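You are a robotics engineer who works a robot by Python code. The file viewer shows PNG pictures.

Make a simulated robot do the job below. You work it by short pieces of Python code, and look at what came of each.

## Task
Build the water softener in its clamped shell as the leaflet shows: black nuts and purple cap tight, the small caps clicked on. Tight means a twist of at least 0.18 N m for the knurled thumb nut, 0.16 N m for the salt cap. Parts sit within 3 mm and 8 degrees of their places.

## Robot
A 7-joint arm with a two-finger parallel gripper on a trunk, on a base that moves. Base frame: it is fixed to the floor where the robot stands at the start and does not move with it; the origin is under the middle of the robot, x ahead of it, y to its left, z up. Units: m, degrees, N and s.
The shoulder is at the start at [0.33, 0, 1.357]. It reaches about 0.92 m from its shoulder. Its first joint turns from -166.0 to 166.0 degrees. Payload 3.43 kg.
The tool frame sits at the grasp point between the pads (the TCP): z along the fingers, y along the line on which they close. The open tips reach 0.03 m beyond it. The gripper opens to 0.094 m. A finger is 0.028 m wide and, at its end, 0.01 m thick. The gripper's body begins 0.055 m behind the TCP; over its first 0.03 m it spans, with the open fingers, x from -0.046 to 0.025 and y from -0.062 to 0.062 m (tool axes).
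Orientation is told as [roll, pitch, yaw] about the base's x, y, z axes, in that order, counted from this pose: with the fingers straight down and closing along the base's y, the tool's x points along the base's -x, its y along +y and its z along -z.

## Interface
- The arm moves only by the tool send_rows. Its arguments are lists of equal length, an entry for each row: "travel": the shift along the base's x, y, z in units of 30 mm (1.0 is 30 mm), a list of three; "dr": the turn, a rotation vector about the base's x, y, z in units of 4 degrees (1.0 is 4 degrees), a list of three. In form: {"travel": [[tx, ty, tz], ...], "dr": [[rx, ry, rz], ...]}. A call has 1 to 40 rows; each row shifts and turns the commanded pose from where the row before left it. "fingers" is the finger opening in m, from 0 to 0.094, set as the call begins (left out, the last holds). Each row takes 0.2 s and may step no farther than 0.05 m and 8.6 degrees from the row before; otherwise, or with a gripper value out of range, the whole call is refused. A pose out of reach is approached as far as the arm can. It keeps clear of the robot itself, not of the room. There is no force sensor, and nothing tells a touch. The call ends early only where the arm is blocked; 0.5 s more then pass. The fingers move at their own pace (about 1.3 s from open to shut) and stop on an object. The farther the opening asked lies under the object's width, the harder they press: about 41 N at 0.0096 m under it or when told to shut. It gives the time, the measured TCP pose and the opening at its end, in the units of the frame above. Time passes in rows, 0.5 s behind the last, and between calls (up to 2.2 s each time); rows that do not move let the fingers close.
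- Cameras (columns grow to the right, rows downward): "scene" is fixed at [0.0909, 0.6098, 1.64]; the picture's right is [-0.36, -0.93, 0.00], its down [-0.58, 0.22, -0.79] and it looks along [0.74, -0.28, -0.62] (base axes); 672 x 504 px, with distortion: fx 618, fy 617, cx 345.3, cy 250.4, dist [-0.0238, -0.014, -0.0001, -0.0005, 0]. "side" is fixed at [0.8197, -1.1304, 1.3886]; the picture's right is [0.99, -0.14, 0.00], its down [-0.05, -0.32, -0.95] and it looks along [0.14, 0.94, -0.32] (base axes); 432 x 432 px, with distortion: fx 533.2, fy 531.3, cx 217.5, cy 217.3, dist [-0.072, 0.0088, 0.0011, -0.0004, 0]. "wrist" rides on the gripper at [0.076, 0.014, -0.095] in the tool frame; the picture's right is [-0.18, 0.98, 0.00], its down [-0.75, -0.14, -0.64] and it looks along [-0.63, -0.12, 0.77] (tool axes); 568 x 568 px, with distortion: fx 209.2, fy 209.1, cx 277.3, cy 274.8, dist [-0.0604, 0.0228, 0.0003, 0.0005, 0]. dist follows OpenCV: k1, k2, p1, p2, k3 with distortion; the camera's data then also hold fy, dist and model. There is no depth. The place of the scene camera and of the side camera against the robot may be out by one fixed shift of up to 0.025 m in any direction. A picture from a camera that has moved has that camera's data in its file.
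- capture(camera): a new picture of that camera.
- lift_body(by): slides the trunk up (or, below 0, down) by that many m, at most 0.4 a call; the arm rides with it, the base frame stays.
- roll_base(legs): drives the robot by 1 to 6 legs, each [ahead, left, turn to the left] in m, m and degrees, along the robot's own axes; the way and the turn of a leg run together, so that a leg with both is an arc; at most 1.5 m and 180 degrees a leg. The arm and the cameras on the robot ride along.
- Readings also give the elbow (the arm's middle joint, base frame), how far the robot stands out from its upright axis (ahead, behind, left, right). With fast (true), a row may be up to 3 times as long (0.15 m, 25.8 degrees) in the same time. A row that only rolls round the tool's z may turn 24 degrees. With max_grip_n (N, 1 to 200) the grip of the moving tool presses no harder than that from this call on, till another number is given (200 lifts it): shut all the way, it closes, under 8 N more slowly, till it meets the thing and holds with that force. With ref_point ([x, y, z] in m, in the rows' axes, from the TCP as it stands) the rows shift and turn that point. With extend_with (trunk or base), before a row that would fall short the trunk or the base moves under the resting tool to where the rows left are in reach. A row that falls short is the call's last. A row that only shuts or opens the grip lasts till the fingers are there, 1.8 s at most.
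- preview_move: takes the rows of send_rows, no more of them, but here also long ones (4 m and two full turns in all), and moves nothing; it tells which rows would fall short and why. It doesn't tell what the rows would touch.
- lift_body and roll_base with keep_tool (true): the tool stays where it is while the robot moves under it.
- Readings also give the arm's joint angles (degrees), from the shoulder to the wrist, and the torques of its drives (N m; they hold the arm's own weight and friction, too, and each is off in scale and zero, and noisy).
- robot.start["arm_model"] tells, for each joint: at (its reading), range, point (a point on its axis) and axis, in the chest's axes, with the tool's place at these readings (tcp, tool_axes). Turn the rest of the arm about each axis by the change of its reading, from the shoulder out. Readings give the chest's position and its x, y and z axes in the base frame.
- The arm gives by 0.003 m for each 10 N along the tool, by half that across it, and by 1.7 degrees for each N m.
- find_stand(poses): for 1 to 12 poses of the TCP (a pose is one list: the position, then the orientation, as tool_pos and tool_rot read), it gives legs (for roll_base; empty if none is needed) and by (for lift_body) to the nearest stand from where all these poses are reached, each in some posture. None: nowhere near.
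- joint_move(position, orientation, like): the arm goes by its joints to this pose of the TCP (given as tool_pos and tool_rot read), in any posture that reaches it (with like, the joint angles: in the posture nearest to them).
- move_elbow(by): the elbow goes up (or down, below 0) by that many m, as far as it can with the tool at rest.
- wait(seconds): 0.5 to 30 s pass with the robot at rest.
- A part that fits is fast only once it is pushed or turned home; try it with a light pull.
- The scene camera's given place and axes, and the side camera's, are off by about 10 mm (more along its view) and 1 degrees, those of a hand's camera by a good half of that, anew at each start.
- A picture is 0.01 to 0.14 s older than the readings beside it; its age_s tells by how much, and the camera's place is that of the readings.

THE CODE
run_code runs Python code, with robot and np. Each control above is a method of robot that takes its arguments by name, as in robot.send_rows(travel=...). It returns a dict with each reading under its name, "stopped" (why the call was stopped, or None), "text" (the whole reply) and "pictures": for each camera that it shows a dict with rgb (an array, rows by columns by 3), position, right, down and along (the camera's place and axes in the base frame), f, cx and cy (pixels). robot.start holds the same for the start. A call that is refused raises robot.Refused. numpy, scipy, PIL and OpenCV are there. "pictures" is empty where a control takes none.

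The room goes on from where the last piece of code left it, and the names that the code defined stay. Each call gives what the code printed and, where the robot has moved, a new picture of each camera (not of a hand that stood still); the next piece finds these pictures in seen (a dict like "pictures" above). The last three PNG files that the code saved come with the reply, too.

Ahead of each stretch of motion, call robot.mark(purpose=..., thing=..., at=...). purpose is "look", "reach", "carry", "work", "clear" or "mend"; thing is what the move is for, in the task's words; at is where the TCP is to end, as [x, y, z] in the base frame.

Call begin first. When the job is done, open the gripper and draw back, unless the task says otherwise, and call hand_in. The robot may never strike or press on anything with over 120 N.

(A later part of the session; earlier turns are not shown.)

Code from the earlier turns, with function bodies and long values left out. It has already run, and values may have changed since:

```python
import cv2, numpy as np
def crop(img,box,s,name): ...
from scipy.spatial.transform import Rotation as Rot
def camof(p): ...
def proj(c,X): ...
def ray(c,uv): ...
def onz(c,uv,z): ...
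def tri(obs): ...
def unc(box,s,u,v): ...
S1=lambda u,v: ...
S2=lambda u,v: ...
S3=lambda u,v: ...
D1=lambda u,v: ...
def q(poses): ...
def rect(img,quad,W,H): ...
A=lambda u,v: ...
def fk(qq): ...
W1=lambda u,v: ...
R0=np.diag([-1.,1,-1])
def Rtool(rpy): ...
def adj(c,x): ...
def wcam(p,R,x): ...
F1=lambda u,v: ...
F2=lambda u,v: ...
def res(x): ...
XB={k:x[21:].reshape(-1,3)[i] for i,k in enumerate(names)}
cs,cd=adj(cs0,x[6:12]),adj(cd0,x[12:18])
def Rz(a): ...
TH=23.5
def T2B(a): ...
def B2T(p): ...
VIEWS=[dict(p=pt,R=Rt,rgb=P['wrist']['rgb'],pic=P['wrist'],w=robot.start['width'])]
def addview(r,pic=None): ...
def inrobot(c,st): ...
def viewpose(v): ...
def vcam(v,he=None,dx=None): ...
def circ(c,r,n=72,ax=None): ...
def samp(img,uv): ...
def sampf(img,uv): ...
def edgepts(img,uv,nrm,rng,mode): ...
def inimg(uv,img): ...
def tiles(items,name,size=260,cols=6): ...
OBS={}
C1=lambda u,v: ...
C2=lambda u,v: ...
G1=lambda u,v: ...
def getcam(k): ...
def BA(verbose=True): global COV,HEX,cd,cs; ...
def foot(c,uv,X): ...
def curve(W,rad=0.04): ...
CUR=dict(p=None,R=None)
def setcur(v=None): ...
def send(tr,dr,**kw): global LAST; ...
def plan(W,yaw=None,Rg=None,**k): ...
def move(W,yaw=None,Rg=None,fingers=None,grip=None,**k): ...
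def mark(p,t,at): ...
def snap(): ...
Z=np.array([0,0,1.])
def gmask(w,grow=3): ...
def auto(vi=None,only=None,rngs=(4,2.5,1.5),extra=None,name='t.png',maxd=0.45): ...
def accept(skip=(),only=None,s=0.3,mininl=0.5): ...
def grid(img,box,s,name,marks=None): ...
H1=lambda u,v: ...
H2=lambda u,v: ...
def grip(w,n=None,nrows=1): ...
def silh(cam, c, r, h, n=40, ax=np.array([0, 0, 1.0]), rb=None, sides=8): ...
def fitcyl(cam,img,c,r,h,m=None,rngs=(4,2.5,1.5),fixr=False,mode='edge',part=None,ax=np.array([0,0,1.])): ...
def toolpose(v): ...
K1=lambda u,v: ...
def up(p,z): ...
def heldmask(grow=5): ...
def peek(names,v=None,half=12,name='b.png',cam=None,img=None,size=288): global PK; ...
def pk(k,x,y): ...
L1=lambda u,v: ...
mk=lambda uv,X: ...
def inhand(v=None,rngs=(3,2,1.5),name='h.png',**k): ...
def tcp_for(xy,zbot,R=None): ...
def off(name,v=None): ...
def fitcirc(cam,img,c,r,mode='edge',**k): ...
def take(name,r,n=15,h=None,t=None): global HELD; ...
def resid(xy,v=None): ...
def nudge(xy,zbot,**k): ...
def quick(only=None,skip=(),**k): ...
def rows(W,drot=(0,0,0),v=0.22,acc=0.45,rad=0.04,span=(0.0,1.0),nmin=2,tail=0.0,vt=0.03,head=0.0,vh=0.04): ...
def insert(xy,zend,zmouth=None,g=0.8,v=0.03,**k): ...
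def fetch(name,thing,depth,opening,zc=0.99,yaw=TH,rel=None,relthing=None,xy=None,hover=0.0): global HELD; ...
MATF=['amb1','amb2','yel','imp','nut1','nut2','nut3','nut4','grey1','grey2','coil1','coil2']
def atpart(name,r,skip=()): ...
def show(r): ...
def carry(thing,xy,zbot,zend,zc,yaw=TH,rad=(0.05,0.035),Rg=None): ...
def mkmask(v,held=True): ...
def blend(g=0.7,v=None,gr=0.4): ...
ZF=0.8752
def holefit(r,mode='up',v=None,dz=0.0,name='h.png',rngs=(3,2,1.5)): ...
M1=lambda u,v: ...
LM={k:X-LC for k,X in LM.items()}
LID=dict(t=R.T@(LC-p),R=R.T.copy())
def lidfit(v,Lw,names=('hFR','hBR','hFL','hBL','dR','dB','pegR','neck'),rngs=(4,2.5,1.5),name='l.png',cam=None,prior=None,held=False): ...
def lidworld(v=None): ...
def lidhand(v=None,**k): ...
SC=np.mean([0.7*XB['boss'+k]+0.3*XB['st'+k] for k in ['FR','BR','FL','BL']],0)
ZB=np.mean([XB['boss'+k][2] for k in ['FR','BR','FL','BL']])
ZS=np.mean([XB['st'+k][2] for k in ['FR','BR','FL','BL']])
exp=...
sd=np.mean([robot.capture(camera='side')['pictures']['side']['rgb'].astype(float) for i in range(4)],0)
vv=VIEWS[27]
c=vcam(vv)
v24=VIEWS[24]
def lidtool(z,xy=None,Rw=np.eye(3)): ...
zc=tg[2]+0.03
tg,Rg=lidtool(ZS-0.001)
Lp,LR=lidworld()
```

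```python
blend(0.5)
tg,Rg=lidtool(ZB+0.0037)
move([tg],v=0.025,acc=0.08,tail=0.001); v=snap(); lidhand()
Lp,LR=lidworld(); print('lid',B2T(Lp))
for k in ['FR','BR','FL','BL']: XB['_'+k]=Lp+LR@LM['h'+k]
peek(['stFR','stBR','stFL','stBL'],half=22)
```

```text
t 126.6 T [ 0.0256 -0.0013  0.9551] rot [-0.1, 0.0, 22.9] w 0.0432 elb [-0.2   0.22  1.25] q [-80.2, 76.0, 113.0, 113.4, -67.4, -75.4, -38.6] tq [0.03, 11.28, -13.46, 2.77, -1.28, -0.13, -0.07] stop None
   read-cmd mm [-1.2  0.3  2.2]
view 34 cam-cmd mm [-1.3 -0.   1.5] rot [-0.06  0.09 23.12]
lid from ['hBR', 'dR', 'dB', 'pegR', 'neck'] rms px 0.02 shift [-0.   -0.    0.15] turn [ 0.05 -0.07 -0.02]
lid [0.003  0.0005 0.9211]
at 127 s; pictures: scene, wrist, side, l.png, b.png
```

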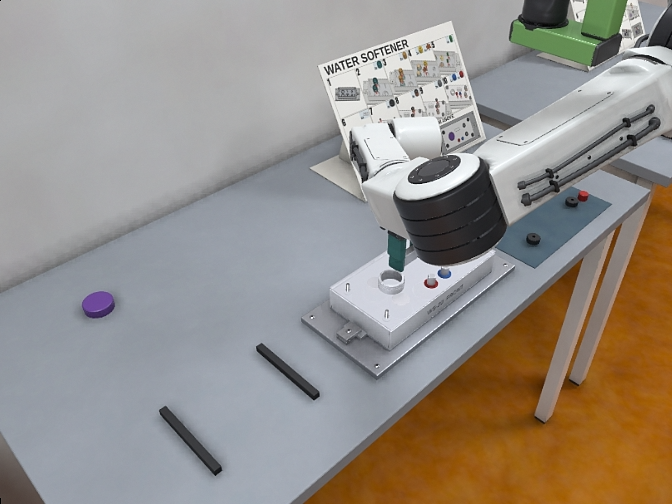

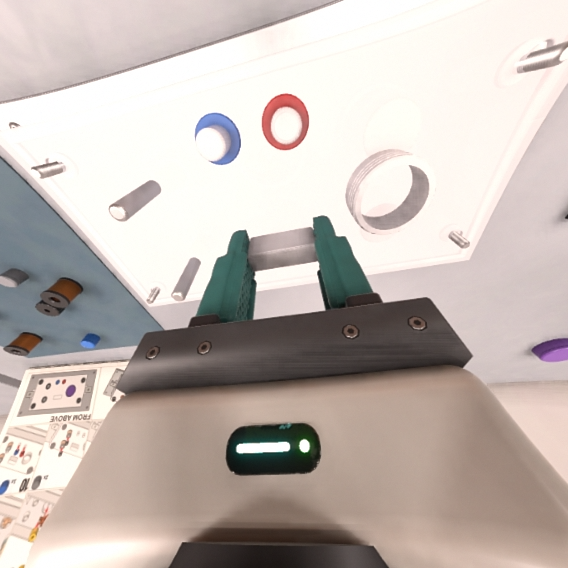

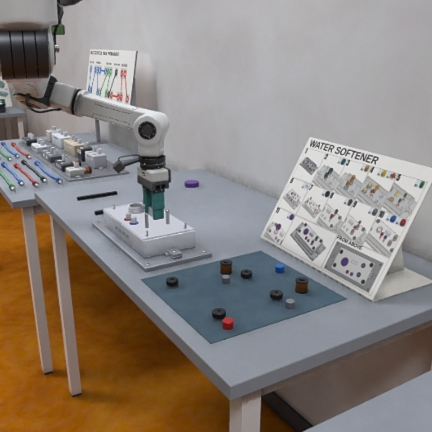

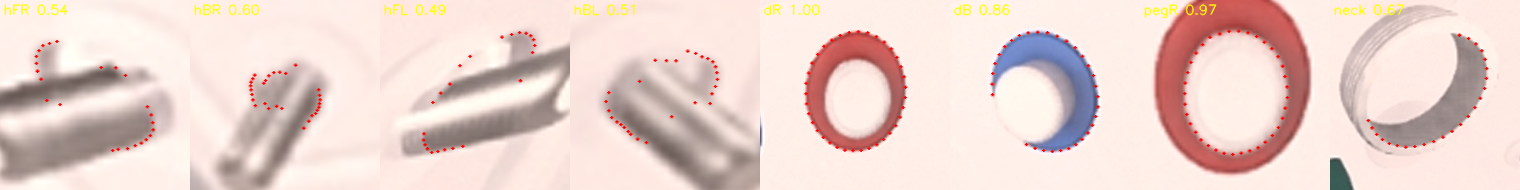

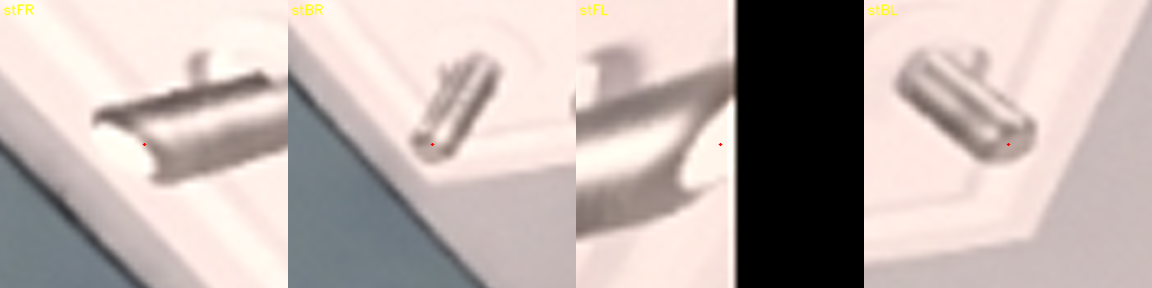

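```python
move([CUR['p']+Rz(TH)@[0.0005,0,-0.0015]],v=0.02,acc=0.05)
mark('clear','lid',up(CUR['p'],0.99)); grip(0.054); HELD=None
v=snap(); lidhand(names=('dR','dB','pegR','neck'),prior=np.array([.002]*3+[.003]*3))
Lp,LR=lidworld(); print('lid',B2T(Lp))
peek(['stFR','stBR','stFL','stBL','scFR','grey1','coil1'],half=22)
```

```text
t 127.1 T [ 0.0276 -0.0019  0.9545] rot [-0.1, -0.2, 22.9] w 0.0432 elb [-0.2   0.22  1.25] q [-80.0, 75.9, 112.9, 113.3, -67.3, -75.4, -38.7] tq [1.41, 10.27, -11.88, 2.02, -1.12, -0.18, -0.11] stop None
   read-cmd mm [0.3 0.4 3.1]
t 127.9 T [ 0.0263 -0.0019  0.9532] rot [0.0, -0.1, 22.9] w 0.0542 elb [-0.2   0.22  1.25] q [-79.9, 75.7, 113.0, 113.1, -67.2, -75.4, -38.7] tq [0.67, 11.08, -11.49, 1.56, -0.71, -0.22, -0.16] stop None
   read-cmd mm [-0.9 -0.2  1.8]
view 35 cam-cmd mm [1.3 0.4 1.8] rot [-0.02 -0.05 23.07]
lid from ['dR', 'dB', 'pegR', 'neck'] rms px 0.02 shift [-0.02  1.32  1.09] turn [0.02 0.   0.02]
lid [0.0061 0.0013 0.9209]
at 128 s; pictures: scene, wrist, side, l.png, b.png
```

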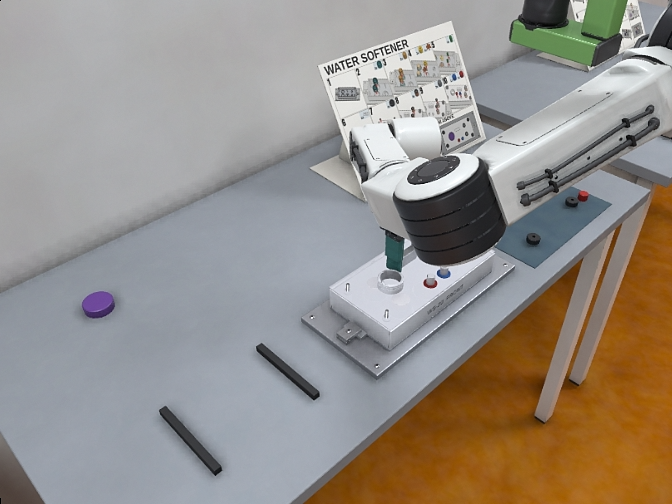

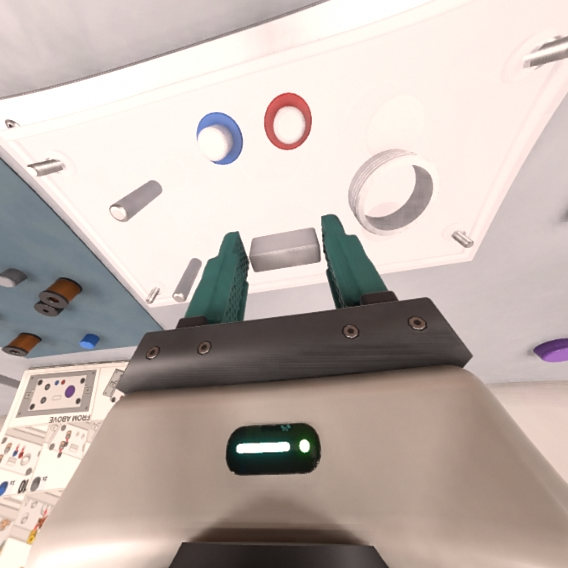

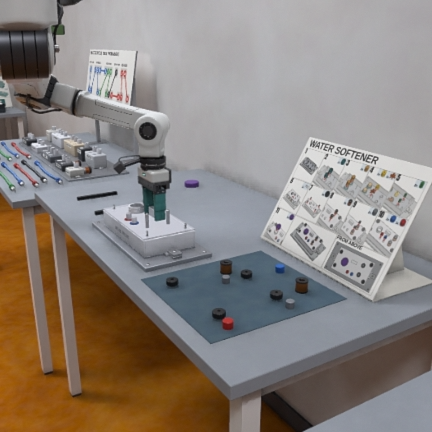

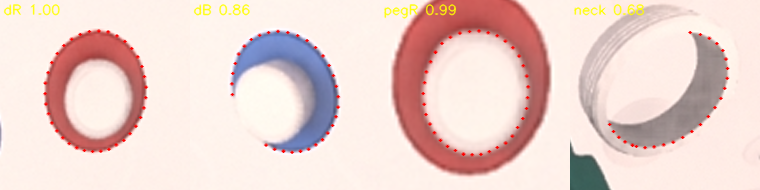

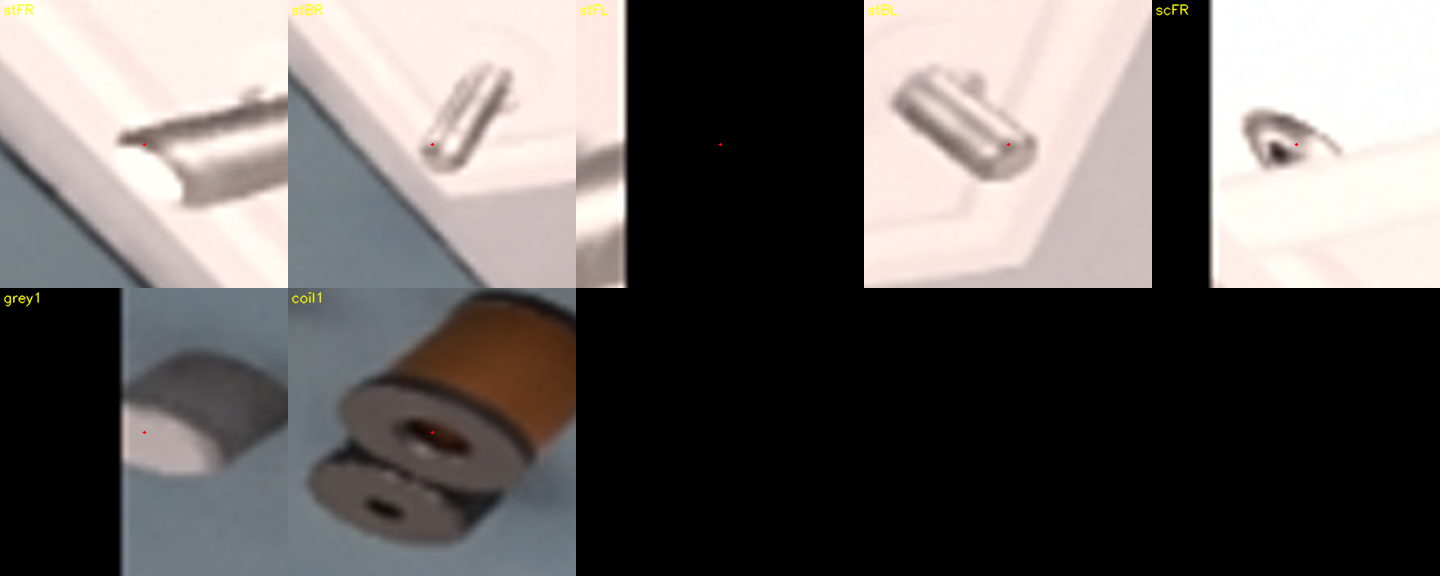

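```python
vi=len(VIEWS)-1
for k,a in dict(stFR=(148,175),stBR=(440,159),stBL=(1012,160),coil1=(437,437)).items(): OBS[(vi,k)]=(pk(k,*a),0.5)
OBS[(vi,'nut4')]=(pk('coil1',384,508),0.4)
BA(0); print(v['dx']*1000)
lidhand(names=('dR','dB','pegR','neck'),prior=np.array([.002]*3+[.003]*3),name=None)
Lp,LR=lidworld(); print('lid',B2T(Lp),'shell',B2T(SC),np.degrees(Rot.from_matrix(LR).as_rotvec())@Rz(TH),'tool',B2T(toolpose(v)[0]),'cmd',B2T(CUR['p']))
sc=np.mean([robot.capture(camera='scene')['pictures']['scene']['rgb'].astype(float) for i in range(3)],0)
sd=np.mean([robot.capture(camera='side')['pictures']['side']['rgb'].astype(float) for i in range(3)],0)
crop(sc,(315,245,475,365),7,'a.png'); crop(sd,(90,185,215,275),9,'b.png')
grid(VIEWS[26]['rgb'],(330,180,410,260),10,'c.png')
```

```text
[-1.1526 -0.5353 -0.7375 -0.0493 -0.8678 -0.2747]
lid from ['dR', 'dB', 'pegR', 'neck'] rms px 0.02 shift [-0.02  0.01 -0.01] turn [0.01 0.   0.01]
lid [0.0048 0.0013 0.9201] shell [0.0043 0.0001 0.9205] [ 0.0446 -0.0927 -0.0105] tool [ 0.0272 -0.0022  0.9524] cmd [ 0.0271 -0.0021  0.9514]
at 128 s; pictures: a.png, b.png, c.png
```

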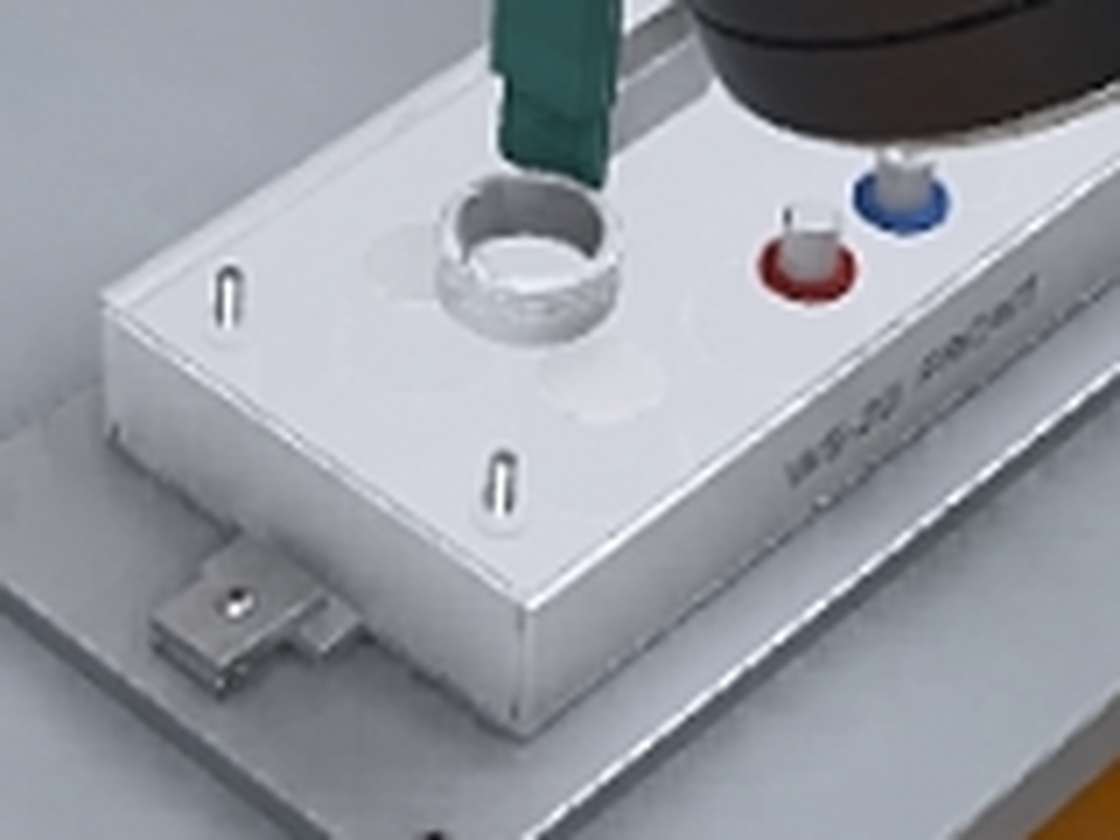

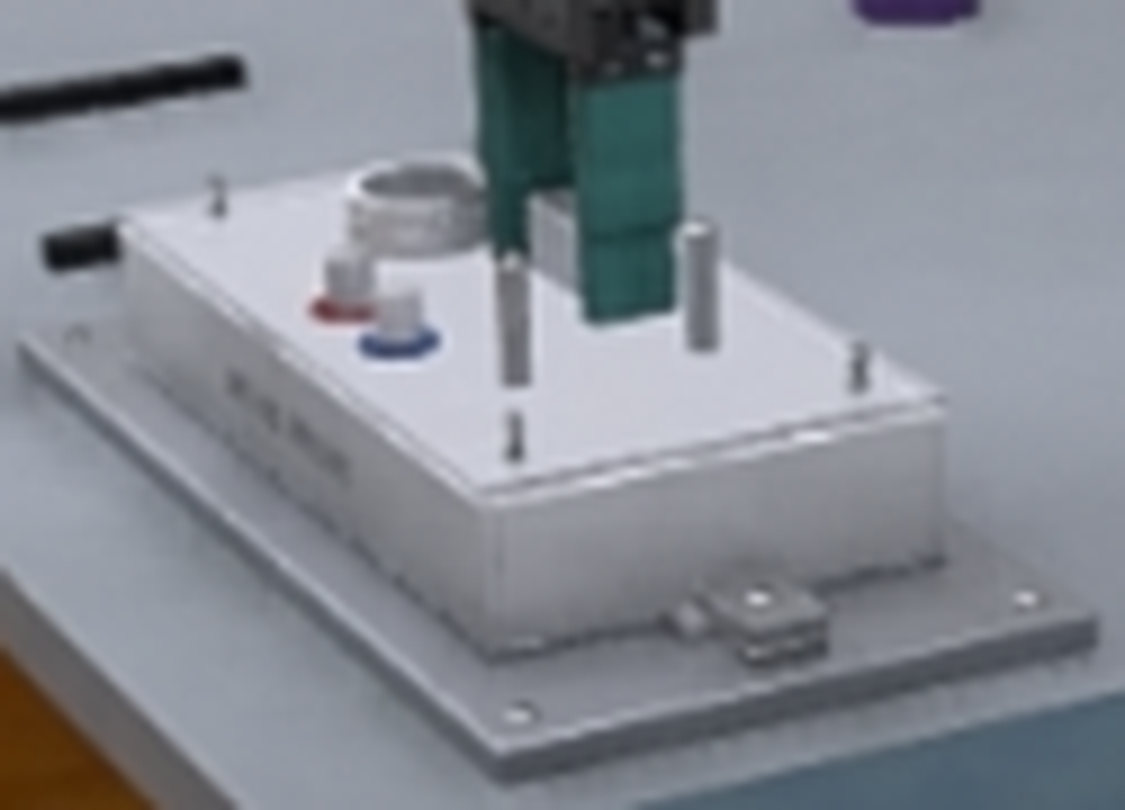

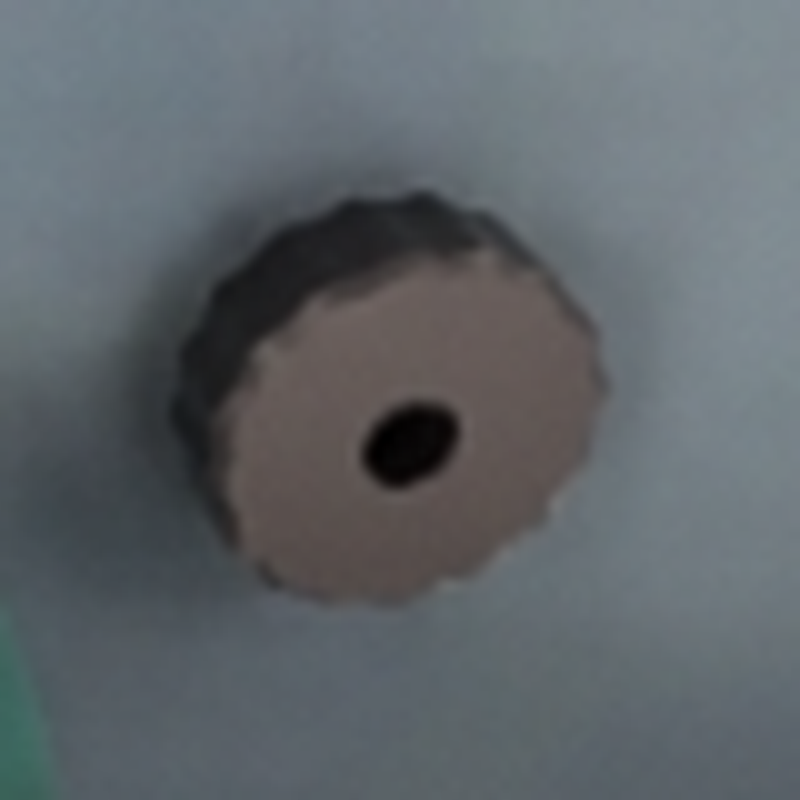

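```python
LW=(Lp.copy(),LR.copy()); ZL=Lp[2]
def yawof(R): 
    M=R@R0; return np.degrees(np.arctan2(M[1,0],M[0,0]))
def plan(W,yaw=None,Rg=None,dyaw=None,**k):
    R=CUR['R']; y0=yawof(R)
    if Rg is not None: yaw=yawof(Rg)
    if dyaw is None: dyaw=0.0 if yaw is None else (yaw-y0+180)%360-180
    if yaw is None and dyaw==0 and Rg is None: return rows([CUR['p']]+list(W),np.zeros(3),**k)
    t0=Rot.from_matrix(R@Rtool([0,0,y0]).T).as_rotvec(); t1=np.zeros(3) if Rg is None else Rot.from_matrix(Rg@Rtool([0,0,yaw]).T).as_rotvec()
    d=dyaw if abs(dyaw)>1e-3 else 1e-3
    tr,dr=rows([CUR['p']]+list(W),[0,0,d],**k); w=np.r_[0,np.cumsum(np.array(dr)[:,2])*4/d]
    Rs=[Rot.from_rotvec(t0+(t1-t0)*u).as_matrix()@Rtool([0,0,y0+dyaw*u]) for u in w]
    return tr,[(np.degrees(Rot.from_matrix(b@a.T).as_rotvec())/4).tolist() for a,b in zip(Rs[:-1],Rs[1:])]
def fetch(name,thing,depth,opening,zc=1.0,yaw=TH,dyaw=None,rel=None,relthing=None,xy=None,hover=0.0,span=(0.2,0.7),dry=False):
    global HELD
    if rel is not None and not dry:
        mark('clear',relthing,up(CUR['p'],zc)); grip(rel); HELD=None
    g=up(XB[name] if xy is None else xy,XB[name][2]+0.03-depth)
    W=[up(CUR['p'],zc),up(g,zc),g+Z*hover]; k=dict(yaw=yaw,dyaw=dyaw,rad=[0.03,0.045],span=span,tail=0.006)
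    if dry: tr,dr=plan(W,**k); print(len(tr),robot.preview_move(travel=tr,dr=dr)['text']); return
    mark('reach',thing,g); move(W,fingers=opening,**k)
    return snap()
blend(0.3)
v=fetch('nut1','black thumb nut',0.0105,0.038,zc=1.015)
auto(only=MATF); accept(mininl=0.8); BA(0)
p,R=toolpose(v); print('true-cmd T mm',np.round((p-v['cmd'][0])@Rz(TH)*1000,2),'map in tool',np.round(R.T@(XB['nut1']-p)*1000,2))
c=vcam(v); tiles([('nut',v['rgb'],proj(c,XB['nut1'])[0],45,[proj(c,circ(XB['nut1'],0.013,24)),proj(c,circ(XB['nut1']-Z*0.01,0.013,24)),proj(c,circ(up(XB['nut1'],0.858),0.007,24))])],'a.png',size=600)
```

```text
t 131.8 T [-0.0645 -0.2864  0.9105] rot [-0.5, 0.0, 23.1] w 0.0437 elb [-0.03  0.04  1.15] q [-39.2, 58.6, 114.3, 120.4, -51.2, -87.4, -88.7] tq [0.33, 5.0, 5.53, -2.97, 2.29, 0.21, -0.03] stop None
   read-cmd mm [ 0.7 -1.5 16.2]
view 36 cam-cmd mm [-0.1 -1.8 17.5] rot [-0.36 -0.01 23.14]
nut1 r7.6 d[ 4.2 -0.5] i0.25; nut2 r3.0 d[-0.3 -1.3] i1.00; 
true-cmd T mm [-0.35 -1.16 17.18] map in tool [-0.3   1.33 36.66]
at 132 s; pictures: scene, wrist, side, t.png, a.png
```

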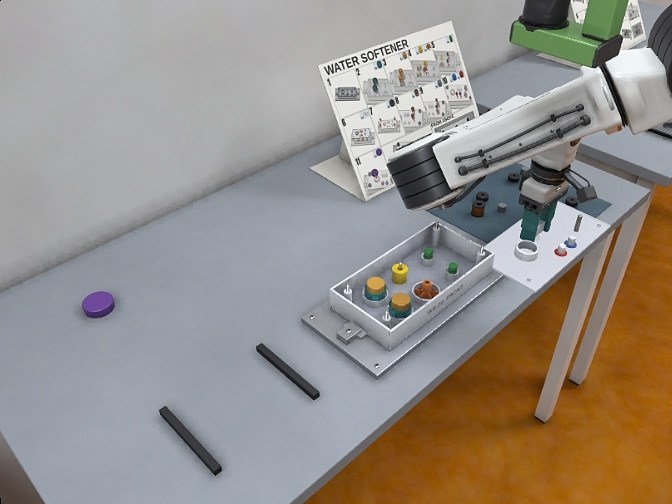

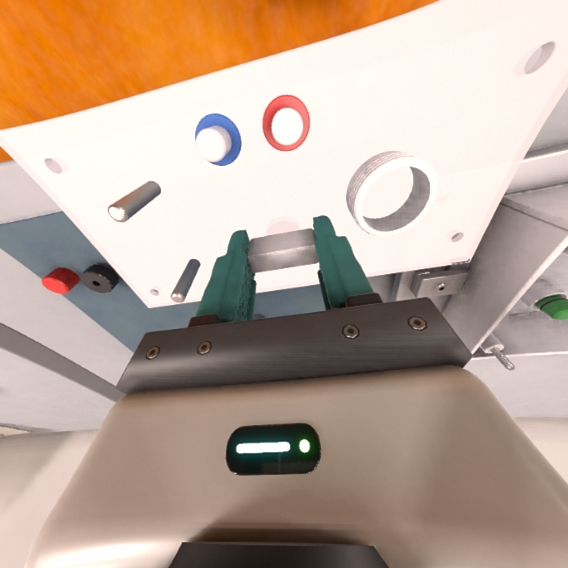

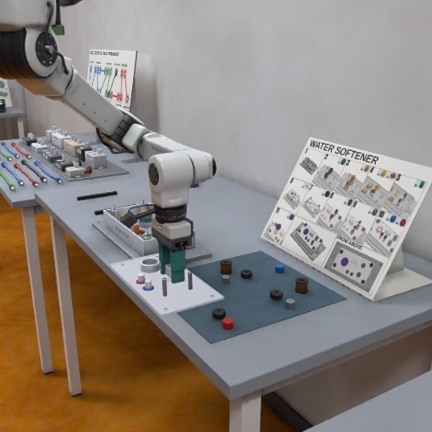

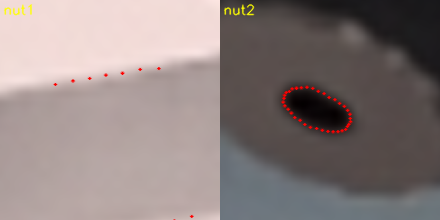

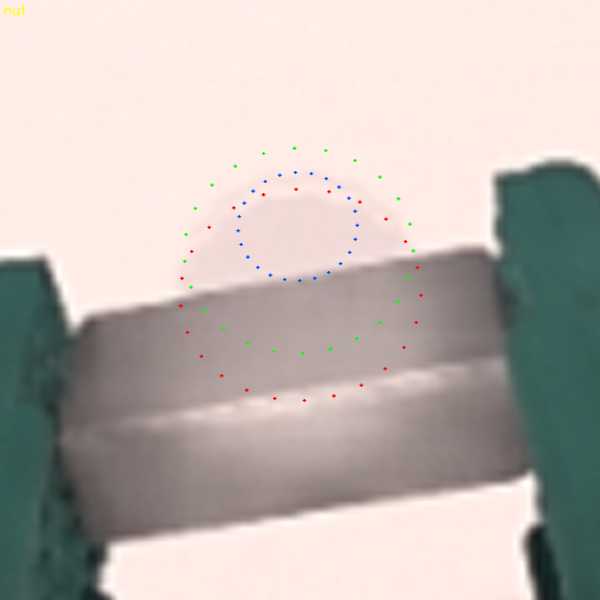

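```python
lidhand(rngs=(6,3,1.5))
Lp,LR=lidworld(); print('lid',B2T(Lp),np.degrees(Rot.from_matrix(LR).as_rotvec())@Rz(TH))
print('lid left edge',B2T(Lp+LR@LM['lidFL']),B2T(Lp+LR@LM['lidBL']),'shell right',B2T(XB['shFR']),B2T(XB['shBR']))
for k in [k for k in OBS if k[0]==36]: del OBS[k]
VIEWS[36]['dx']=np.zeros(6)
tgF,_=lidtool(ZL)
mark('mend','lid',tgF)
p0=CUR['p'].copy()
move([p0+Z*0.03,p0+Z*0.06+Rz(TH)@[0,-0.003,0]],v=0.08,acc=0.3,fingers=0.0,rad=0.01)
v=snap(); lidhand()
Lp,LR=lidworld(); print('lid',B2T(Lp),np.degrees(Rot.from_matrix(LR).as_rotvec())@Rz(TH))
```

```text
lid from ['hFR', 'hBR', 'hFL', 'hBL', 'dR', 'dB', 'pegR', 'neck'] rms px 0.06 shift [ 0.47 -1.16 -0.07] turn [-0.14 -0.32 -0.2 ]
lid [-0.0868 -0.2838  0.8791] [-0.3676 -0.3361 -0.063 ]
lid left edge [-0.1565 -0.1431  0.8779] [-0.0157 -0.1439  0.8787] shell right [-0.064  -0.139   0.9158] [ 0.0729 -0.1398  0.916 ]
t 133.5 T [-0.0646 -0.2885  0.9534] rot [-0.1, 0.2, 23.3] w 0.0432 elb [-0.02  0.04  1.16] q [-38.0, 60.0, 108.9, 124.8, -55.3, -93.0, -90.9] tq [0.39, 9.06, -11.22, 4.14, -1.22, 0.07, -0.06] stop None
   read-cmd mm [ 0.2 -0.7 -0.9]
view 37 cam-cmd mm [ 0.1 -0.6  0.9] rot [-0.08  0.17 23.48]
lid from ['hFR', 'hBR', 'hFL', 'hBL', 'dR', 'dB', 'pegR', 'neck'] rms px 0.06 shift [-0.01 -0.09  0.05] turn [-0.03  0.17  0.01]
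lid [-0.0868 -0.2863  0.923 ] [-0.1615  0.0187  0.2295]
at 133 s; pictures: scene, wrist, side, l.png
```

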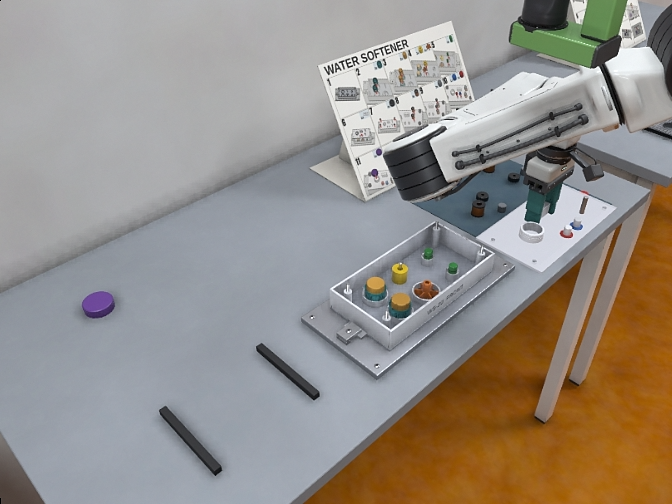

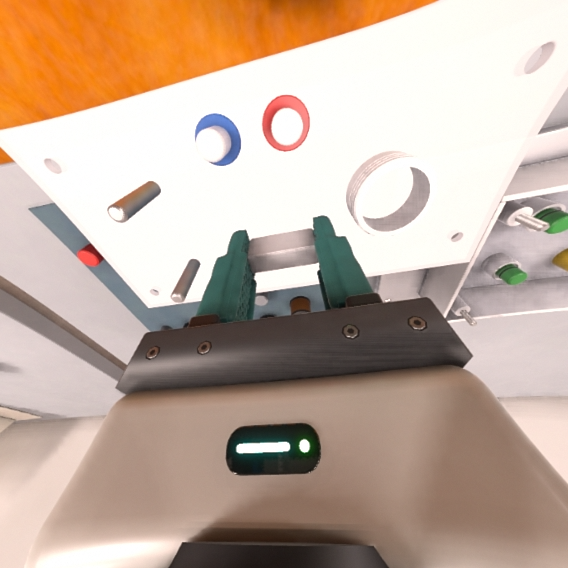

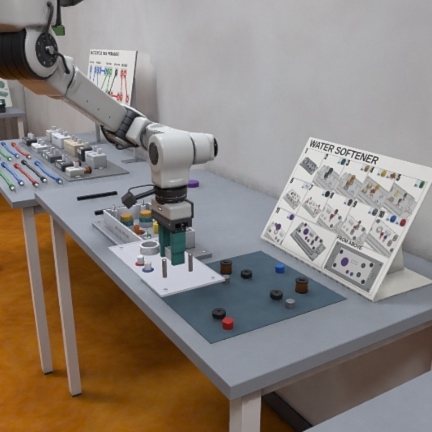

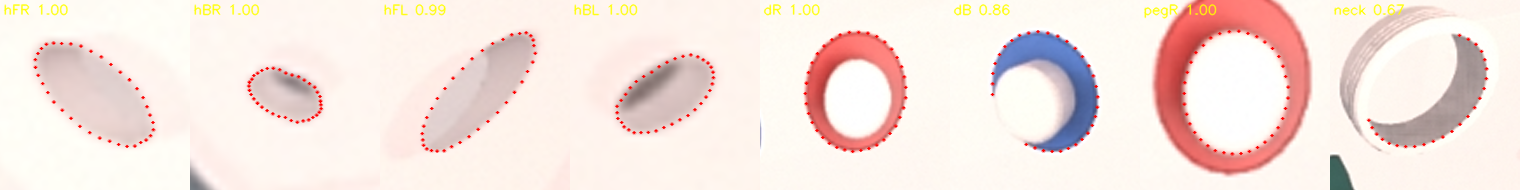

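```python
blend(0.2)
tg,Rg=lidtool(ZS+0.004+0.006)
zc=tg[2]+0.028
move([up(CUR['p'],zc),up(tg,zc),tg],Rg=Rg,v=0.2,acc=0.35,rad=[0.012,0.022],span=(0.1,0.7),tail=0.006)
v=snap(); lidhand()
Lp,LR=lidworld(); print('lid - shell',np.round((Lp-up(SC,ZS))@Rz(TH)*1000,2),np.degrees(Rot.from_matrix(LR).as_rotvec())@Rz(TH))
```

```text
t 137.3 T [ 0.0263 -0.003   0.9742] rot [-0.1, 0.2, 23.3] w 0.0432 elb [-0.19  0.22  1.27] q [-79.4, 79.4, 111.9, 115.3, -70.6, -75.4, -40.4] tq [0.71, 11.73, -14.1, 2.38, -1.43, 0.0, 0.07] stop None
   read-cmd mm [ 0.3 -0.8  0.3]
view 38 cam-cmd mm [-0.5 -0.7 -0.7] rot [ 0.02  0.2  23.49]
lid from ['hFR', 'hBR', 'hFL', 'hBL', 'dR', 'dB', 'pegR', 'neck'] rms px 0.07 shift [ 0.01  0.   -0.03] turn [ 0.01 -0.01 -0.  ]
lid - shell [-0.76 -0.62  9.33] [-0.057   0.037   0.2405]
at 137 s; pictures: scene, wrist, side, l.png
```

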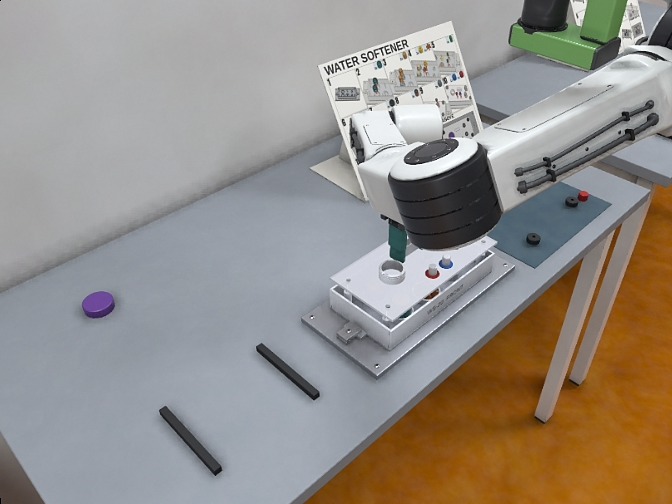

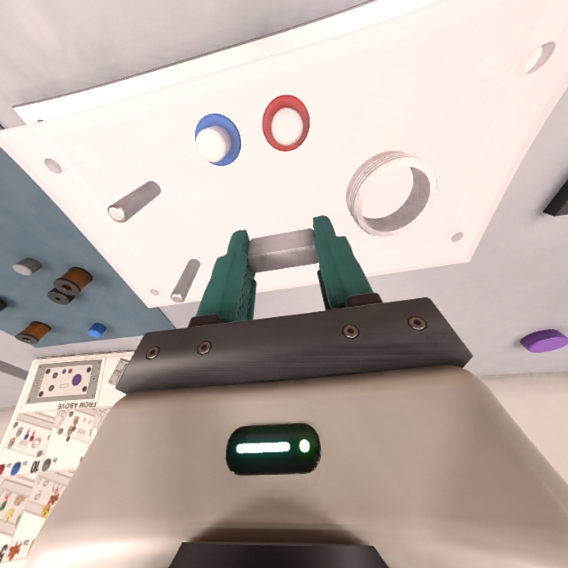

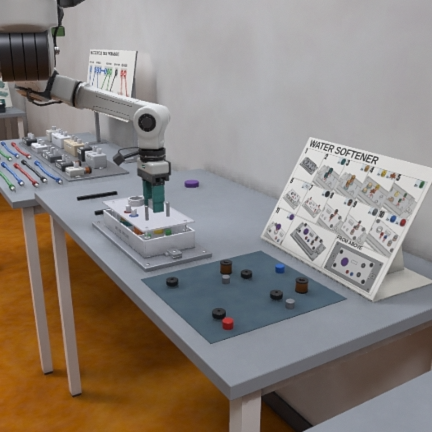

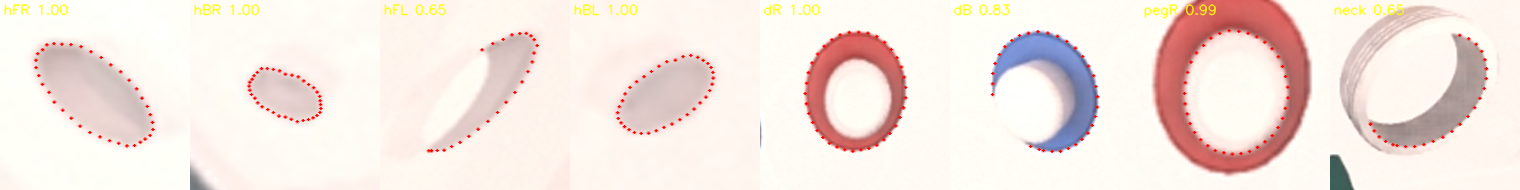

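```python
blend(0.45,gr=0.5)
t1,Rg=lidtool(ZS+0.007); tg,Rg=lidtool(ZS-0.001)
move([t1,tg],Rg=Rg,v=0.02,acc=0.05,tail=0.001,rad=0.001,span=(0,0.4)); v=snap()
Lp,LR=lidworld()
for k in ['FR','BR','FL','BL']: XB['_'+k]=Lp+LR@LM['h'+k]
peek(['_FR','_BR','_FL','_BL'],half=22)
```

```text
t 138.7 T [ 0.0265 -0.0028  0.9633] rot [-0.1, 0.2, 23.3] w 0.0432 elb [-0.19  0.22  1.26] q [-79.3, 78.3, 112.8, 114.2, -69.5, -74.8, -40.0] tq [1.06, 11.45, -13.1, 2.69, -1.25, -0.09, -0.03] stop None
   read-cmd mm [ 0.4 -0.5  0.4]
view 39 cam-cmd mm [ 0.6  0.5 -0.3] rot [-0.04  0.21 23.45]
at 139 s; pictures: scene, wrist, side, b.png
```

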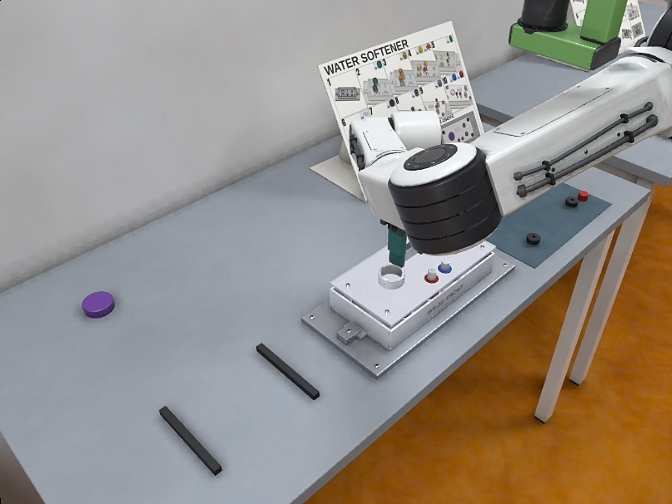

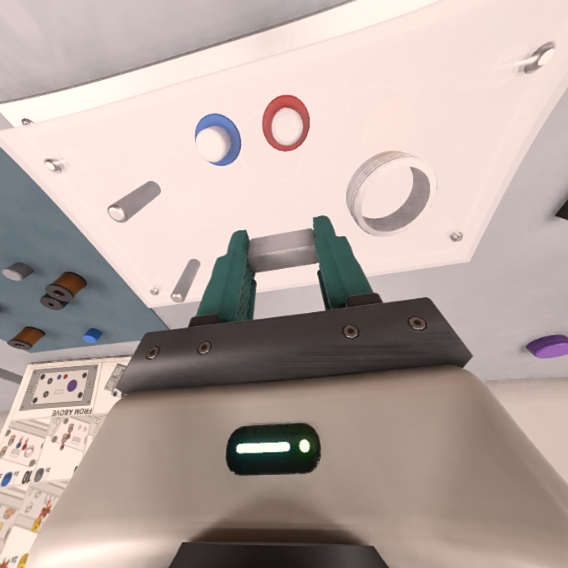

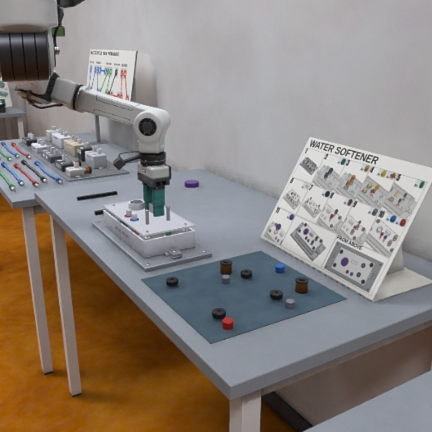

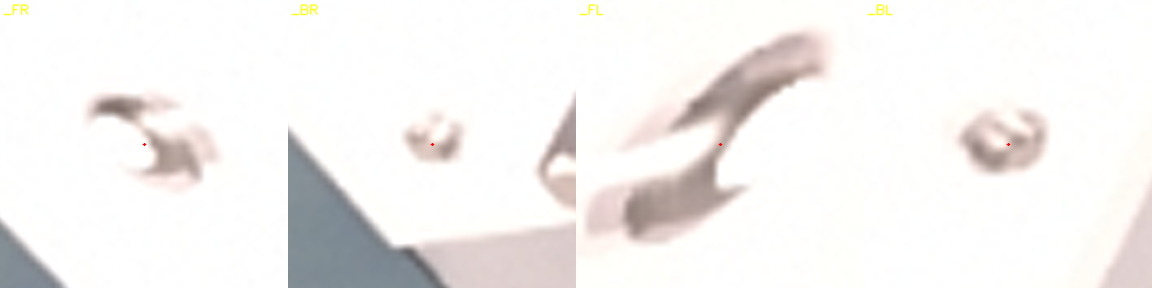

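```python
tg,Rg=lidtool(ZL-0.0003)
move([tg],v=0.025,acc=0.08,tail=0.001)
mark('clear','lid',up(CUR['p'],1.015)); grip(0.056); HELD=None
v=snap()
peek(['stFR','stBR','stBL','scFR','coil1'],half=22)
```

```text
t 139.8 T [ 0.0262 -0.0024  0.9532] rot [0.0, 0.2, 23.3] w 0.0432 elb [-0.19  0.22  1.26] q [-79.2, 77.4, 113.7, 113.4, -68.4, -74.3, -39.8] tq [0.89, 11.63, -12.86, 2.63, -1.12, -0.07, -0.17] stop None
   read-cmd mm [-0.1 -0.3  1.1]
t 140.8 T [ 0.0257 -0.0037  0.9533] rot [0.0, 0.2, 22.7] w 0.0567 elb [-0.19  0.22  1.26] q [-79.2, 77.5, 113.7, 113.5, -68.4, -74.2, -39.5] tq [0.25, 11.36, -12.74, 2.42, -1.11, -0.02, -0.08] stop None
   read-cmd mm [ 0.  -1.6  1.2]
view 40 cam-cmd mm [ 0.3 -1.   1.1] rot [ 0.01  0.12 23.  ]
at 141 s; pictures: scene, wrist, side, b.png
```

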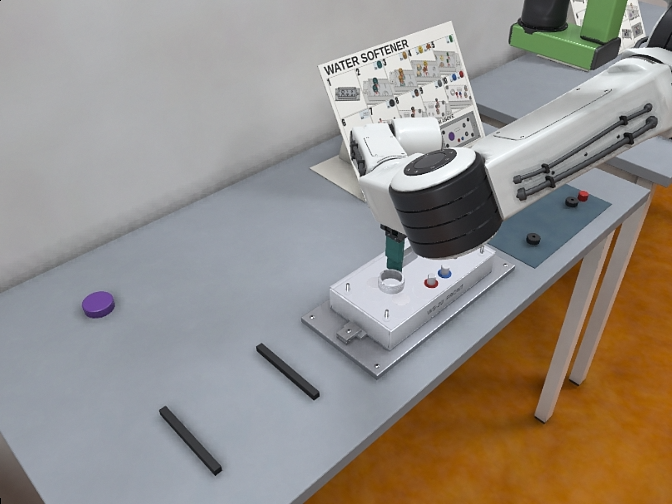

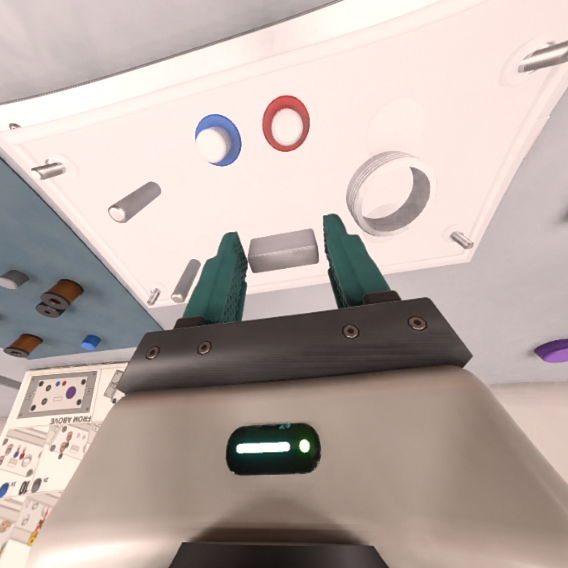

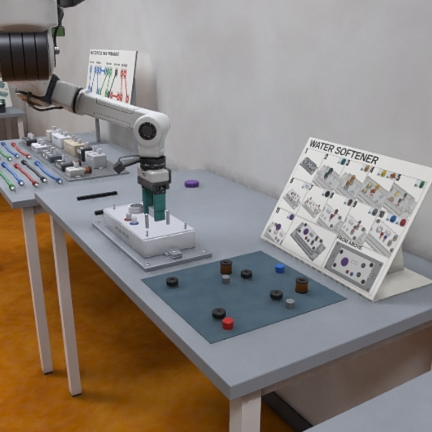

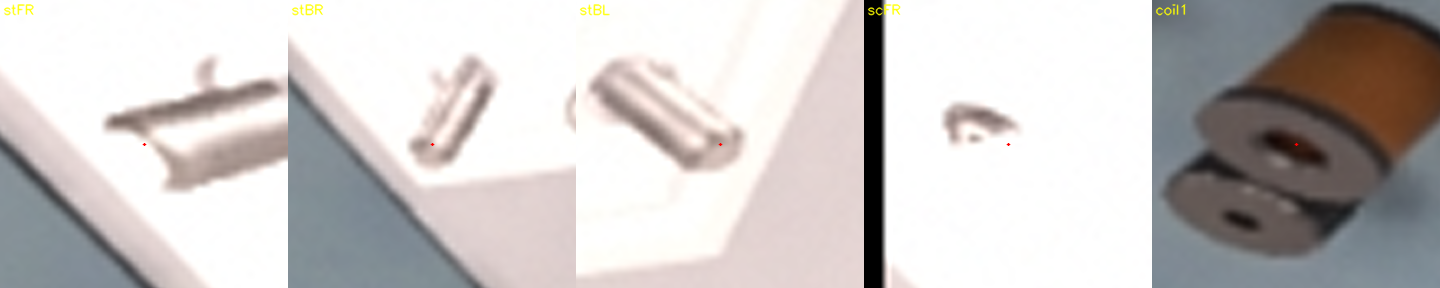

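```python
vi=len(VIEWS)-1
for k,a in dict(stFR=(135,157),stBR=(431,152),stBL=(721,151),coil1=(1294,148)).items(): OBS[(vi,k)]=(pk(k,*a),0.5)
OBS[(vi,'nut4')]=(pk('coil1',1241,220),0.4)
BA(0); print(v['dx']*1000)
lidhand(names=('dR','dB','pegR','neck'),prior=np.array([.002]*3+[.003]*3),name=None)
Lp,LR=lidworld(); print('lid',B2T(Lp),'shell',B2T(SC),np.degrees(Rot.from_matrix(LR).as_rotvec())@Rz(TH)); LW=(Lp.copy(),LR.copy())
_fetch=fetch
def fetch(name,thing,depth,opening,**k):
    # never leave a part with the fingers narrowing
    assert opening>=(k.get('rel') or LAST['width'])-0.0015, 'fingers would close on the way out'
    return _fetch(name,thing,depth,opening,**k)
blend(0.2)
v=fetch('nut1','black thumb nut',0.0105,0.056,zc=1.015,hover=0.0)
def atnut(name):
    v=VIEWS[-1]; auto(only=MATF); accept(mininl=0.8); BA(0)
    p,R=toolpose(v); print('true-cmd T mm',np.round((p-v['cmd'][0])@Rz(TH)*1000,2),'map in tool',np.round(R.T@(XB[name]-p)*1000,2))
    c=vcam(v); tiles([('nut',v['rgb'],proj(c,XB[name])[0],45,[proj(c,circ(XB[name],0.013,24)),proj(c,circ(XB[name]-Z*0.01,0.013,24)),proj(c,circ(up(XB[name],0.858),0.007,24))])],'a.png',size=600)
atnut('nut1')
```

```text
[-0.4748  0.0594 -0.64    0.6742 -0.1874 -0.578 ]
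lid from ['dR', 'dB', 'pegR', 'neck'] rms px 0.04 shift [0.17 0.04 0.03] turn [ 0.03 -0.04  0.05]
lid [ 0.004  -0.0005  0.9203] shell [0.0043 0.0001 0.9205] [-0.0035 -0.1019 -0.2428]
t 145.0 T [-0.0637 -0.2846  0.894 ] rot [0.1, 0.2, 23.4] w 0.0567 elb [-0.03  0.04  1.15] q [-38.4, 58.8, 116.3, 118.3, -50.4, -85.1, -89.3] tq [-0.17, 8.01, -10.59, 4.35, -1.12, 0.03, -0.07] stop None
   read-cmd mm [ 0.6  0.5 -0.4]
view 41 cam-cmd mm [-1.1  0.5  0.5] rot [ 0.27  0.16 23.46]
nut1 r3.2 d[-0.2  1. ] i1.00; nut2 r3.0 d[-0.6  0.8] i1.00; 
true-cmd T mm [-0.54  0.15  0.36] map in tool [-0.59 -0.1  19.92]
at 145 s; pictures: scene, wrist, side, t.png, a.png
```

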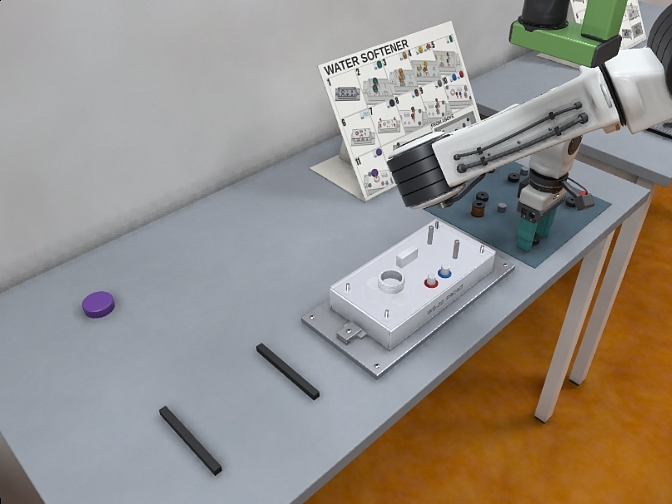

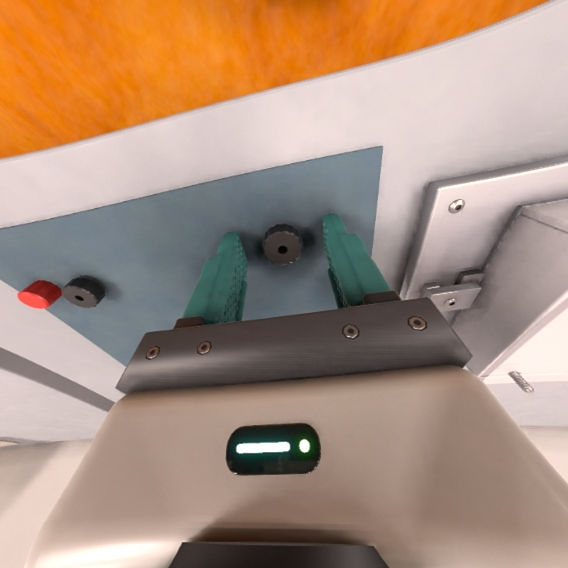

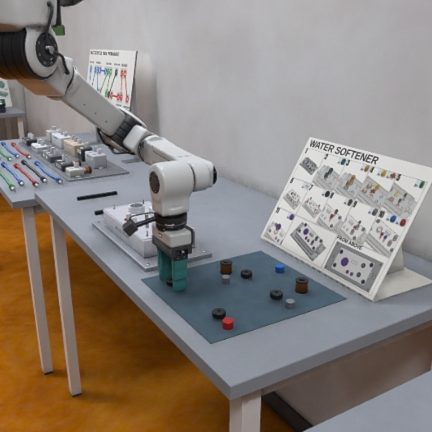

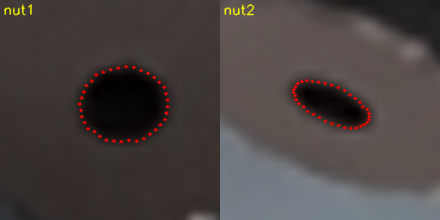

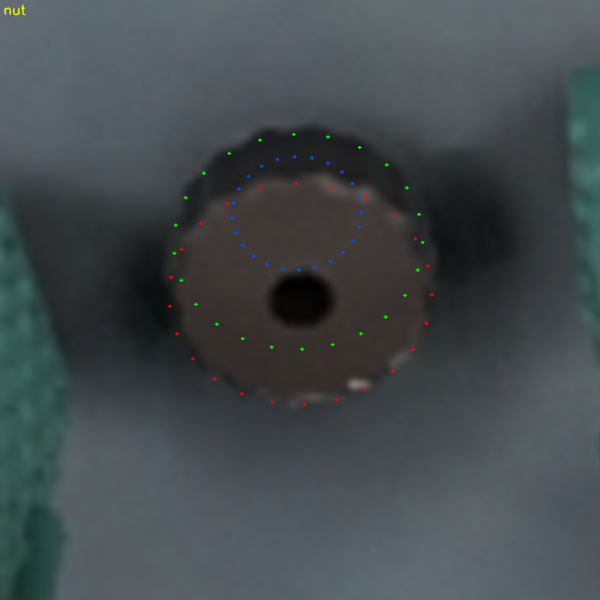

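```python
for k in ['FR','BR','FL','BL']: XB['S'+k]=up(0.7*XB['boss'+k]+0.3*XB['st'+k],ZS)
def carry(thing,xy,zbot,zend,zc,yaw=TH,dyaw=None,rad=(0.04,0.025),span=(0.12,0.78),dry=False):
    if dyaw is not None: yaw=yawof(CUR['R'])+dyaw
    Rg=Rtool([0,0,yaw]); tg=tcp_for(xy,zbot,Rg); zc=zc+HELD['t'][2]+HELD['h']
    W=[up(CUR['p'],zc),up(tg,zc),tg]; k=dict(yaw=yaw,dyaw=dyaw,rad=list(rad),span=span,tail=0.006)
    if dry: return plan(W,**k)
    mark('carry',thing,tcp_for(xy,zend,Rg)); move(W,**k)
blend(0.4)
take('nut1',0.0137,n=22)
tr,dr=carry('black thumb nut',XB['SFR'],ZS+0.012,ZL,0.975,dyaw=88,dry=True)
print(len(tr),robot.preview_move(travel=tr+[[0,0,-0.5]]+[[0,0,0]]*3,dr=dr+[[0,0,0]]+[[0,0,-25]]*3)['text'])
```

```text
t 147.0 T [-0.064  -0.2849  0.8948] rot [0.1, 0.3, 23.4] w 0.0254 elb [-0.03  0.04  1.15] q [-38.4, 58.8, 116.2, 118.3, -50.6, -85.1, -89.2] tq [-0.02, 8.21, -10.15, 4.09, -1.19, 0.06, 0.01] stop None
   read-cmd mm [0.8 0.1 0.3]
{'t': array([-0.0006, -0.0001,  0.0199]), 'r': 0.0137, 'h': np.float64(0.01607202689758913)}
20 every row is in reach
at 147 s; pictures: scene, wrist, side
```

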